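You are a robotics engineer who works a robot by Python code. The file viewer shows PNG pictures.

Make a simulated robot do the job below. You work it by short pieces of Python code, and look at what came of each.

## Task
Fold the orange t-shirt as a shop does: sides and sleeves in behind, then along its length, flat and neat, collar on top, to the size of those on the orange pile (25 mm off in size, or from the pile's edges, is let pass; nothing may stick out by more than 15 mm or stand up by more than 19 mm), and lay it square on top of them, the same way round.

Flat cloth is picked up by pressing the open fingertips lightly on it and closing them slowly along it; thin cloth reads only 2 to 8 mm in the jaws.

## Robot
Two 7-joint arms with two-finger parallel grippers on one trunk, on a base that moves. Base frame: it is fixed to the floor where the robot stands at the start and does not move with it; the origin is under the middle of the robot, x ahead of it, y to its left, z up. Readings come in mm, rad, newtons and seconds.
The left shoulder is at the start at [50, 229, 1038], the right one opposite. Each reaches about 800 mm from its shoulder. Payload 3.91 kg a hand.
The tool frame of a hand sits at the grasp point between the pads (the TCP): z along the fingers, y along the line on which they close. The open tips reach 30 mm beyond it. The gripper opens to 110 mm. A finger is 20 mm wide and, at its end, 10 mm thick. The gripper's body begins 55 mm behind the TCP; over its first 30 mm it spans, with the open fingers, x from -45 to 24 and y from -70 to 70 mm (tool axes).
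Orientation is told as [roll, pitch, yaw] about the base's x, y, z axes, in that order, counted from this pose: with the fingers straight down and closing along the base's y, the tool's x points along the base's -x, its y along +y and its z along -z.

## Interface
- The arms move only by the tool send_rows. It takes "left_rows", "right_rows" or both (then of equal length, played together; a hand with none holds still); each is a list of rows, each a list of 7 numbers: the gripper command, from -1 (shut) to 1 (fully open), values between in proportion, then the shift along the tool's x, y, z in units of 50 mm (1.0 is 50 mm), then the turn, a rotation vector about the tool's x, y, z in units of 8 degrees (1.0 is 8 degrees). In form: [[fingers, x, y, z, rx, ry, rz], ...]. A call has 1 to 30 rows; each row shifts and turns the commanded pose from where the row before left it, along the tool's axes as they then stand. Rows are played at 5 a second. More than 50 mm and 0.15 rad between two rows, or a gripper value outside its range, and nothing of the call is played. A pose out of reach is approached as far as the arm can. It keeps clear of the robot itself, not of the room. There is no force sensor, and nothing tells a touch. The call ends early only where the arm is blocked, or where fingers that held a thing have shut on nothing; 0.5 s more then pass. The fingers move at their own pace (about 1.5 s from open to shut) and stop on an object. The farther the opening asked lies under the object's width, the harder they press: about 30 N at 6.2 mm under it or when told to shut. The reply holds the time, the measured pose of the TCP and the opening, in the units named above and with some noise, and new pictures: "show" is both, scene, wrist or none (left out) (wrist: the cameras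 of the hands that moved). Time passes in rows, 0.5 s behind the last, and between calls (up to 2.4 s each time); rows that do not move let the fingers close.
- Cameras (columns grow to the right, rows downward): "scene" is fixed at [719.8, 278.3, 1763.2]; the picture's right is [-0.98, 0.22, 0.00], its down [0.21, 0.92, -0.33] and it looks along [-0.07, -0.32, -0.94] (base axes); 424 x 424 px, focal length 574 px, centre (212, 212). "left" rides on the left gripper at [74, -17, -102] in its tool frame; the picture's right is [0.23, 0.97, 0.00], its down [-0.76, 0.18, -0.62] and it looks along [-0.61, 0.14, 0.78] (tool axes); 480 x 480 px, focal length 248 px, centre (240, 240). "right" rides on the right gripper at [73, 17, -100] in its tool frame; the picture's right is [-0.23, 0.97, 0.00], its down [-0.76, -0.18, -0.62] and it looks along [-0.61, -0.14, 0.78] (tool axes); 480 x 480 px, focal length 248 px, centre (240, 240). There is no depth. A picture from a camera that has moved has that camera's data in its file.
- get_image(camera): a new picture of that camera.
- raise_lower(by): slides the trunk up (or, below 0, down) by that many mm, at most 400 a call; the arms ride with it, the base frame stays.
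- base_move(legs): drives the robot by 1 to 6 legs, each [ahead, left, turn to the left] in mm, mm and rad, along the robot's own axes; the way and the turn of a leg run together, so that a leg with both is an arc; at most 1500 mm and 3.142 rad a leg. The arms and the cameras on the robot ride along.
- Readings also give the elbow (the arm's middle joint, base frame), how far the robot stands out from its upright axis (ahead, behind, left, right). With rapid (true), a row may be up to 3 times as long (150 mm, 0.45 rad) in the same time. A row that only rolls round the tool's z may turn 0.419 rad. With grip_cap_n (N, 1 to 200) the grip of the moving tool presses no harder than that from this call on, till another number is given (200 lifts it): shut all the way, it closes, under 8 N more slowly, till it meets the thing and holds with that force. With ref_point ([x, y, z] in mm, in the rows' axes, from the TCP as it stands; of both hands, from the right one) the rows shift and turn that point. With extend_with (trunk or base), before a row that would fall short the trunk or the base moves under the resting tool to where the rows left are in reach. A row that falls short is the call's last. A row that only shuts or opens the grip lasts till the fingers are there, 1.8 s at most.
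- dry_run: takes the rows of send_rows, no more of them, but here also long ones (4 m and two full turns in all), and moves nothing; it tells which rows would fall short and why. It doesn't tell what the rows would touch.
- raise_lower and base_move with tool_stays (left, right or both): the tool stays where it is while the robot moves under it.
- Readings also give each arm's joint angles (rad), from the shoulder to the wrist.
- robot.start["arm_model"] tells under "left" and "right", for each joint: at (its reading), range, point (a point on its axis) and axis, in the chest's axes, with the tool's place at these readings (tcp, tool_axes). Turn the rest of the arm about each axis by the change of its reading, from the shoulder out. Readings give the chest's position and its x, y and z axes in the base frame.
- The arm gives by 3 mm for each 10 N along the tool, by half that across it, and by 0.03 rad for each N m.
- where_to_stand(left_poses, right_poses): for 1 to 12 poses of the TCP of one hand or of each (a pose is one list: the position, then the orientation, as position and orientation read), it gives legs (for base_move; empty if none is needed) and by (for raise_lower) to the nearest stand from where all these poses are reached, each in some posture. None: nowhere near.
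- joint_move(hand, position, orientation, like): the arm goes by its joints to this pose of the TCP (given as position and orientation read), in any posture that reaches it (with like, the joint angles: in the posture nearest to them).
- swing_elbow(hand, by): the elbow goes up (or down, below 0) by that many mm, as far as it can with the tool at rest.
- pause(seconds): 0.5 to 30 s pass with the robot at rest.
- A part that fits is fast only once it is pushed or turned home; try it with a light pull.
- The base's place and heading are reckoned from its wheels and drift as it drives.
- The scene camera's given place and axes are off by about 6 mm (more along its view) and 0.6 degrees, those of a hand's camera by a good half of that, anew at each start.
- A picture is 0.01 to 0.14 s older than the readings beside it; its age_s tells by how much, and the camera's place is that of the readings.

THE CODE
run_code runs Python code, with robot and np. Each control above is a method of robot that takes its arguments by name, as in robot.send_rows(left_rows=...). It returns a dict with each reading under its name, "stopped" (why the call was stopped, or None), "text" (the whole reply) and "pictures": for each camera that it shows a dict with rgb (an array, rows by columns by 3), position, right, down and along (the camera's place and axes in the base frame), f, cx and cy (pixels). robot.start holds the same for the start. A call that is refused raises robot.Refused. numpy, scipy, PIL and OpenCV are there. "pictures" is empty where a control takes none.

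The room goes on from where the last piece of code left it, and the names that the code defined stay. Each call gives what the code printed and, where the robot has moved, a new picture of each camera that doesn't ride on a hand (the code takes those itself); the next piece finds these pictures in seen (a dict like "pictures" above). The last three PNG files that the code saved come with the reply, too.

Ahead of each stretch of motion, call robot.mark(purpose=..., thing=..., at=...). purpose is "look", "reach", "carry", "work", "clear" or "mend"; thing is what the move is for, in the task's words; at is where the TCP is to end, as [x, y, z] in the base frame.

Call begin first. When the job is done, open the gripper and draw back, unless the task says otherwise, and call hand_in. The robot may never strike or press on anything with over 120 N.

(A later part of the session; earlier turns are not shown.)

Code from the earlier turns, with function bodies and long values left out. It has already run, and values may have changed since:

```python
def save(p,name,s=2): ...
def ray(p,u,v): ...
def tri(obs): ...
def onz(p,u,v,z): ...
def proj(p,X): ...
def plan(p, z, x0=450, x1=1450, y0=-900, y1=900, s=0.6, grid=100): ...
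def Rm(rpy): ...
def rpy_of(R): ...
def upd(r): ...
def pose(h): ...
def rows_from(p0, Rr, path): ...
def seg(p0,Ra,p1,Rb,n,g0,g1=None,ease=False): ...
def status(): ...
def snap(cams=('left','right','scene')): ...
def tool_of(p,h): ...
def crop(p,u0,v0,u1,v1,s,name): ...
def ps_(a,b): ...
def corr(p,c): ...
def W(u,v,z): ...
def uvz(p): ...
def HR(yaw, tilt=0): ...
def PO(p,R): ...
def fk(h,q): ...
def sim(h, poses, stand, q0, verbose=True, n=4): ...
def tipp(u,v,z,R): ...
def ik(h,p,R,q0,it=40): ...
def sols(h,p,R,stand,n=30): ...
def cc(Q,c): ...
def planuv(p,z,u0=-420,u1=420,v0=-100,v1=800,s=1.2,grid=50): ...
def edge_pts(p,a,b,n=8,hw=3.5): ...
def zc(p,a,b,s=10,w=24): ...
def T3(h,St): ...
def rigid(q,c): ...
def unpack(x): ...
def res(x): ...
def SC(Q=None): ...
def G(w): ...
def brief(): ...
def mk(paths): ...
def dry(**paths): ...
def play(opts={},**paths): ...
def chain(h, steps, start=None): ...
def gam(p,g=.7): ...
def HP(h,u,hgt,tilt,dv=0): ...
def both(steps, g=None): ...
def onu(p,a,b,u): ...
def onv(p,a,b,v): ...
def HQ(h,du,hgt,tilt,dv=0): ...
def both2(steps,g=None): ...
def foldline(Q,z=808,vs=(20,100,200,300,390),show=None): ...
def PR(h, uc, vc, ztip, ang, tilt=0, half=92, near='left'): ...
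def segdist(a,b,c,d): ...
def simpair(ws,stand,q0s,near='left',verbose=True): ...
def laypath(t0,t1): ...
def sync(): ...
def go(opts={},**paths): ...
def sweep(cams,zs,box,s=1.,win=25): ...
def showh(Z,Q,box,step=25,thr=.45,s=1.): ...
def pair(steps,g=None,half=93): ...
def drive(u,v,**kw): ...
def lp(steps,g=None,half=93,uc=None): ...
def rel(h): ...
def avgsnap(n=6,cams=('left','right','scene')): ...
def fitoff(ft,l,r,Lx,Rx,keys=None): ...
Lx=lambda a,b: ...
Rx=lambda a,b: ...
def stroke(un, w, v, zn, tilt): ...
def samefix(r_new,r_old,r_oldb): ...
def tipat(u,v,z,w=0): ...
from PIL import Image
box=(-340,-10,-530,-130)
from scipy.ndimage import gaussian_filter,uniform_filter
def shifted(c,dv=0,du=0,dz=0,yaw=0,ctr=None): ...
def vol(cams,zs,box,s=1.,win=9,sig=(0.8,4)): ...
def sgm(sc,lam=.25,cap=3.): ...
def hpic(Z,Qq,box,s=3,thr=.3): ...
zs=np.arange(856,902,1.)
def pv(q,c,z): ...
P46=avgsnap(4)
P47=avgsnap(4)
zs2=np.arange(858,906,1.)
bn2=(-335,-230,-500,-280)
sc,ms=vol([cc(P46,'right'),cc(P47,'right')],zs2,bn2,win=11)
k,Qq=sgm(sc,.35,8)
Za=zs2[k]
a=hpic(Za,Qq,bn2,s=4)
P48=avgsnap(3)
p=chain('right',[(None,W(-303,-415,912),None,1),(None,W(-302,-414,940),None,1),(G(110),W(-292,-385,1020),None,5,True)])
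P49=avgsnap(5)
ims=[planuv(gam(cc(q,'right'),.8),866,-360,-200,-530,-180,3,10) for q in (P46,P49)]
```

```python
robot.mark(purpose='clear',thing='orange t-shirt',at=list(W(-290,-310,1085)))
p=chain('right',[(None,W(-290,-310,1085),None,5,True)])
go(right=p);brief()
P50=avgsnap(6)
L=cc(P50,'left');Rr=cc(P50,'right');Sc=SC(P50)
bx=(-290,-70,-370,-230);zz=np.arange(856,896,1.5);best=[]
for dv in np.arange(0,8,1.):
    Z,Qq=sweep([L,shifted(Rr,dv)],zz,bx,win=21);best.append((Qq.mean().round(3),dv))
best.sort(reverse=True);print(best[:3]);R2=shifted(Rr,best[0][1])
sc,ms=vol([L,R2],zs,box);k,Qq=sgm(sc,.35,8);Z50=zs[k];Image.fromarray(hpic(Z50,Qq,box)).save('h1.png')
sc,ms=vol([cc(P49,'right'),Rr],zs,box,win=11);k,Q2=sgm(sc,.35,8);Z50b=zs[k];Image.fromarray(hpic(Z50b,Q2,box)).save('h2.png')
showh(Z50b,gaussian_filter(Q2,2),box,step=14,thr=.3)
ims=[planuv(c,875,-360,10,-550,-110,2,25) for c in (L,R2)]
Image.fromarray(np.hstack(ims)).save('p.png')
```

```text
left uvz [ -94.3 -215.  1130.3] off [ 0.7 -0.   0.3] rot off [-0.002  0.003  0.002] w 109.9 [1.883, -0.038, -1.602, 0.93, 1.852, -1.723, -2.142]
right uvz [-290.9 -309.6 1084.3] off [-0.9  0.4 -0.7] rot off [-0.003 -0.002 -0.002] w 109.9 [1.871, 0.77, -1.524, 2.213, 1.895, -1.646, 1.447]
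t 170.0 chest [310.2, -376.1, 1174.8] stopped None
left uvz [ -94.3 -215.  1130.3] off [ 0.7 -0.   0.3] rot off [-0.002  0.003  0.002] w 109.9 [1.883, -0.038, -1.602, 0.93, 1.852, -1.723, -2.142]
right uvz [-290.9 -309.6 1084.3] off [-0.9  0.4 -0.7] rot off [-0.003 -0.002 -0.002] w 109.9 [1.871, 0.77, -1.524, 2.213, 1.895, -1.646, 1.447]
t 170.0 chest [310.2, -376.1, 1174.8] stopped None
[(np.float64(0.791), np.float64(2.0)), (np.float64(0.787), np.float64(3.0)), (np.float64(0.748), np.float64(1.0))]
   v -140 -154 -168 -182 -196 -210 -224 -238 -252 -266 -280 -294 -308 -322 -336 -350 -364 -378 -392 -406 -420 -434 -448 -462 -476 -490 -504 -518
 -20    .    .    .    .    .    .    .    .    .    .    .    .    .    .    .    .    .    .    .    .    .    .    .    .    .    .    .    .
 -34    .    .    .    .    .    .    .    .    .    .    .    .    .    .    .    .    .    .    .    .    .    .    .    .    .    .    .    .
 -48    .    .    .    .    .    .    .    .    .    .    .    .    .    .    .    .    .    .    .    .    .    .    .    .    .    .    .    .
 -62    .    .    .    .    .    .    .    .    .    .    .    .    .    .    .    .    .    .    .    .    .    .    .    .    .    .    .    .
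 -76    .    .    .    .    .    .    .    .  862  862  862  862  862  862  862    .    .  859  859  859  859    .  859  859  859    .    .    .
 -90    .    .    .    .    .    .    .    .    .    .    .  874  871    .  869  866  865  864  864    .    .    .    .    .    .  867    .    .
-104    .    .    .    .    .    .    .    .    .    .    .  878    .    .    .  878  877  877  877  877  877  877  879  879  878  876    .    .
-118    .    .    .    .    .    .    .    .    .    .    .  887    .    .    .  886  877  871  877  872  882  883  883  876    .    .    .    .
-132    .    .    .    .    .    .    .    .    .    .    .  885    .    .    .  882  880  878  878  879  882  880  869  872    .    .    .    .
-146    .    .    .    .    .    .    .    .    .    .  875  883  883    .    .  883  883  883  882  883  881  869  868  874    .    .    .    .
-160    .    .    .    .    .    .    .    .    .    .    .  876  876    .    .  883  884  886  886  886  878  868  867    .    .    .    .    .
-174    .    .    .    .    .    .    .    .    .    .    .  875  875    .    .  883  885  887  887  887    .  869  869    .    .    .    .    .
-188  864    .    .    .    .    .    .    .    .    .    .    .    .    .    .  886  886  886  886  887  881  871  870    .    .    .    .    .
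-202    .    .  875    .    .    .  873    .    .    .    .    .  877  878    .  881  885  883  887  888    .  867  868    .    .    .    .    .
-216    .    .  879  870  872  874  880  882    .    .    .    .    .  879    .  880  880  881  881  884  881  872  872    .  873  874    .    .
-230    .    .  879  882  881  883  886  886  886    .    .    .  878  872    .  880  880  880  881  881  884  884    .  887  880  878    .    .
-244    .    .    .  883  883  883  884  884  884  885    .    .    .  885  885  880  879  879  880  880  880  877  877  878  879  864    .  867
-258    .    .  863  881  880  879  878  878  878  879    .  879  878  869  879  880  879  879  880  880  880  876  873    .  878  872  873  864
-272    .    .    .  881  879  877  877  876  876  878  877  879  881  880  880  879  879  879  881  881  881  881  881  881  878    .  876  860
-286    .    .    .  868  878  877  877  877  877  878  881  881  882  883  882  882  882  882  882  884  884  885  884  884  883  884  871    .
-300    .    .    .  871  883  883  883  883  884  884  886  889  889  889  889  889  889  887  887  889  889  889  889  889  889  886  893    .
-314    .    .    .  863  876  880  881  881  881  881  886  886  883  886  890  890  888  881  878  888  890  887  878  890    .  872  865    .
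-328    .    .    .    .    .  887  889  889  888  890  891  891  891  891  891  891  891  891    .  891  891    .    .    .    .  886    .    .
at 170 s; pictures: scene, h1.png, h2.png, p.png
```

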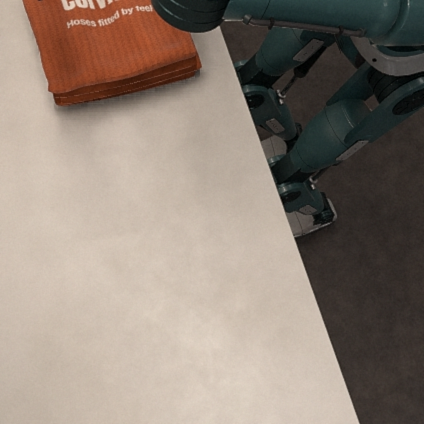

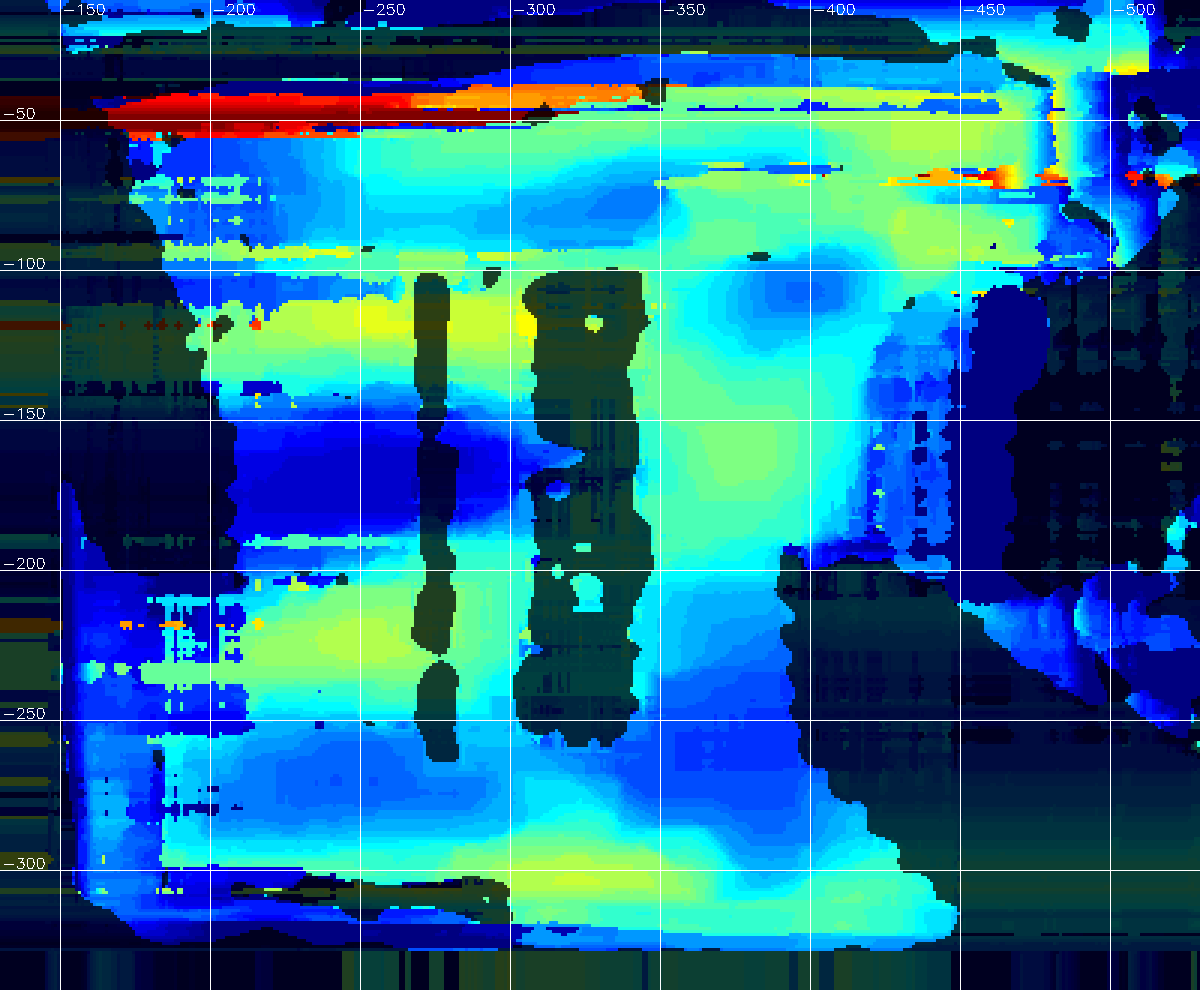

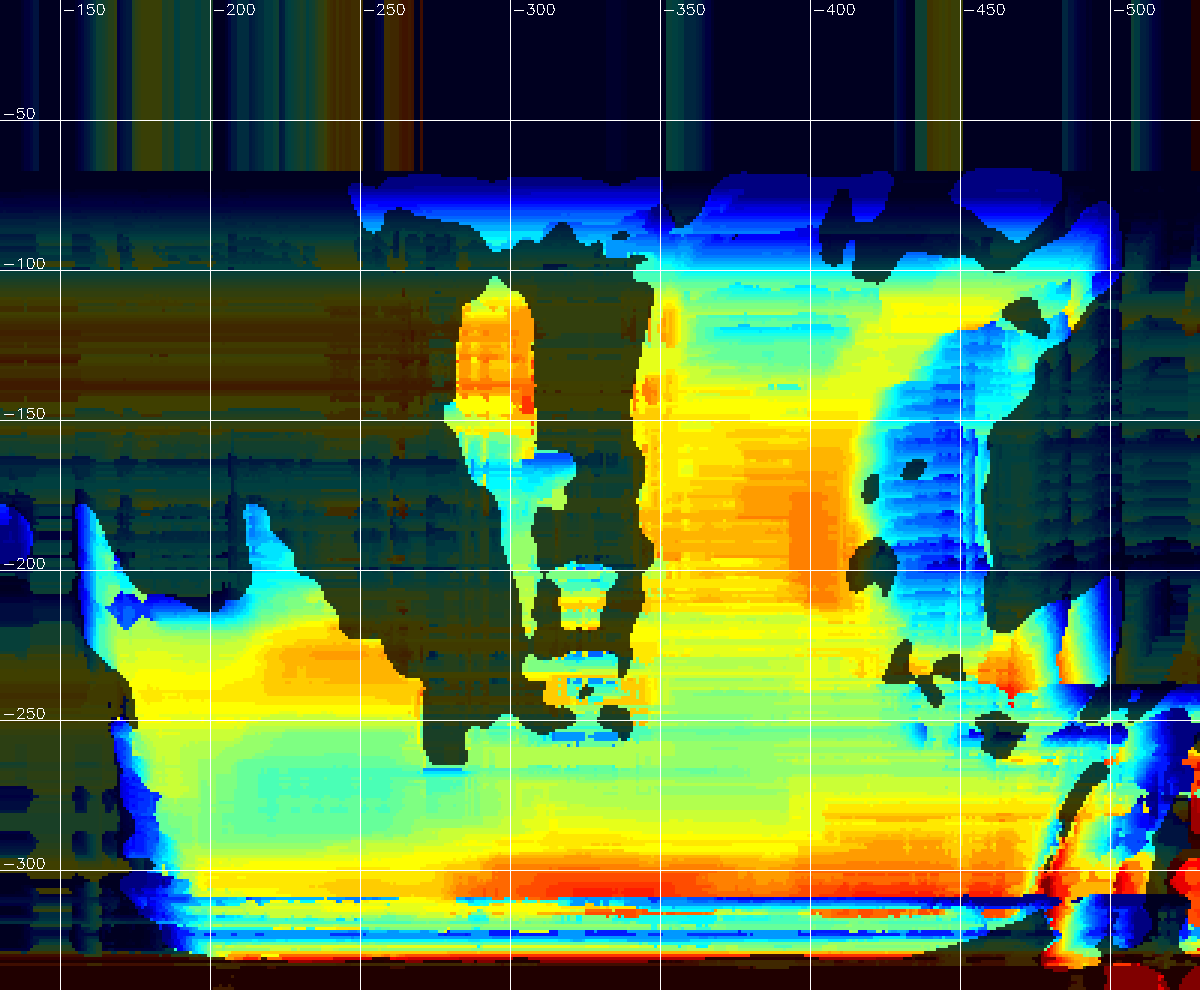

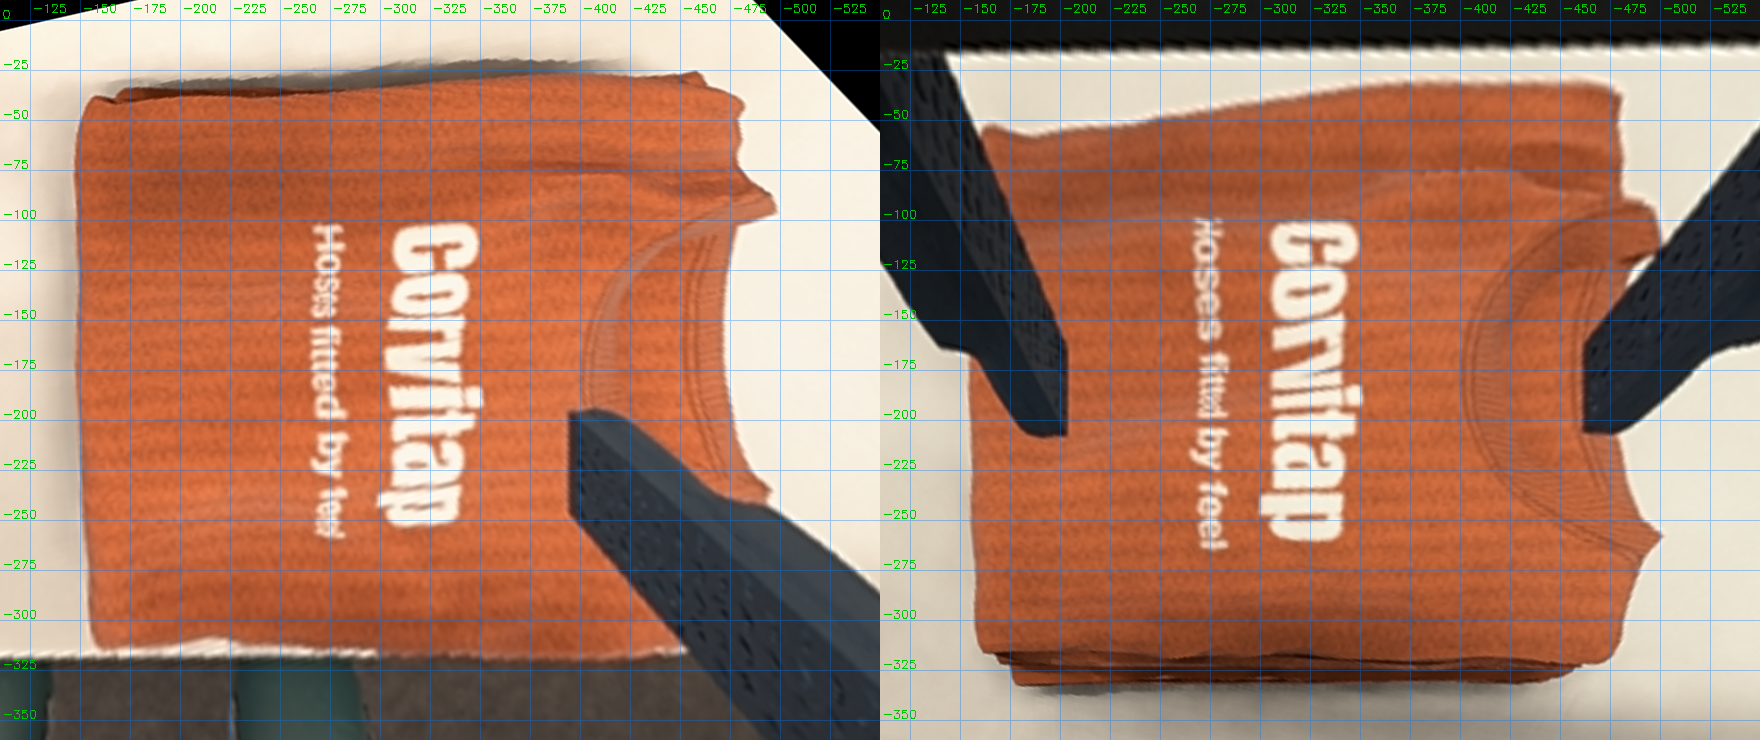

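```python
P51=avgsnap(4)
for c in('left','right'):
    a=P50[c]['rgb'].astype(float);b=P51[c]['rgb'].astype(float)
    ma=a[...,0]>1.5*a[...,2];mb=b[...,0]>1.5*b[...,2];print(c,ma.sum(),(ma^mb).sum())
m=(gaussian_filter(Qq,2)>.35);m[:45]=False;m[-25:]=False;m[:,:40]=False;m[:,340:]=False
print('top z pct',np.percentile(Z50[m],[2,25,50,75,95,99]))
save(P51['right'],'r.png',2);save(P51['left'],'l.png',2)
```

```text
left 36769 167
right 42166 302
top z pct [856. 867. 872. 876. 879. 881.]
at 170 s; pictures: r.png, l.png
```

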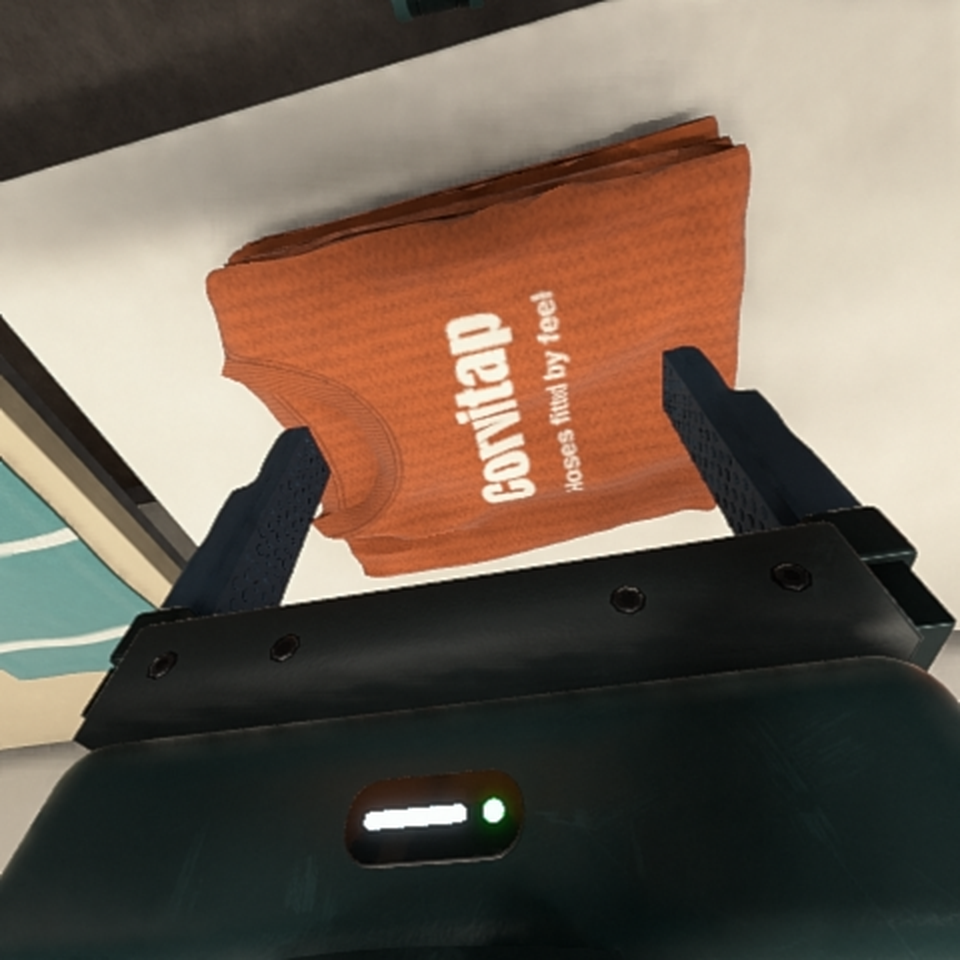

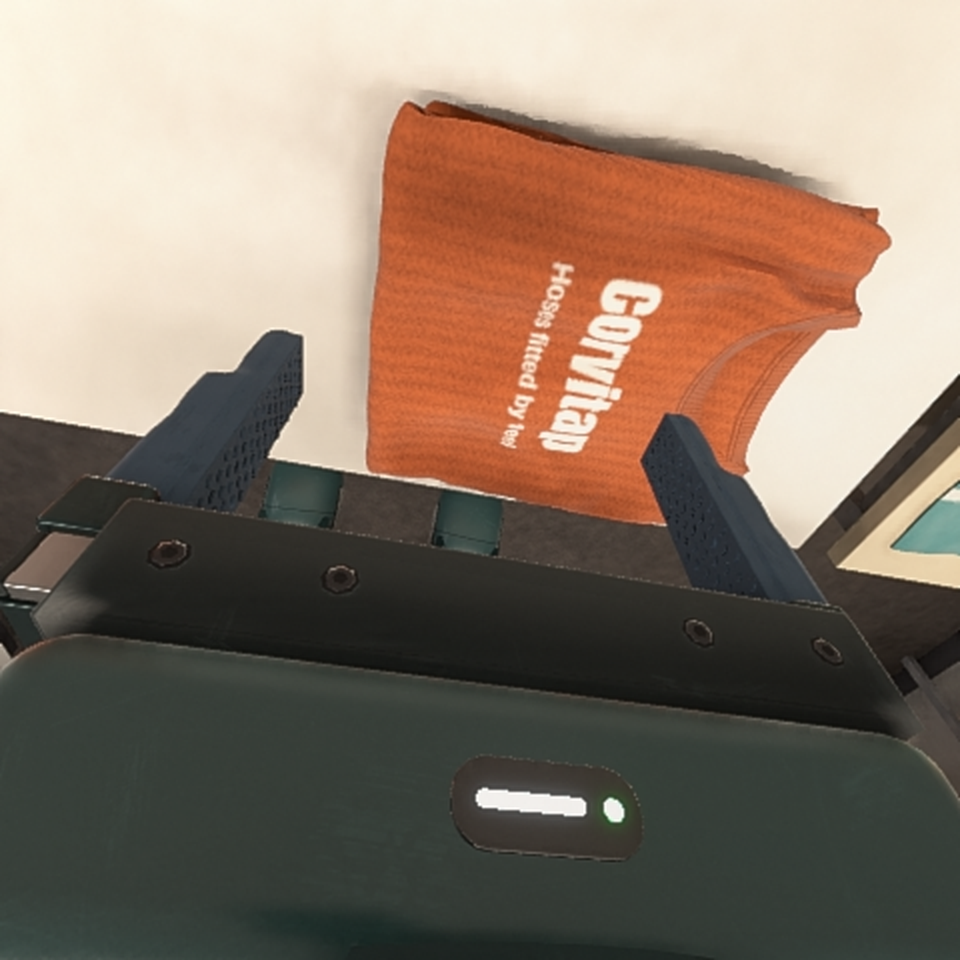

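Request:
hand_in()

```text
Handed in.
```

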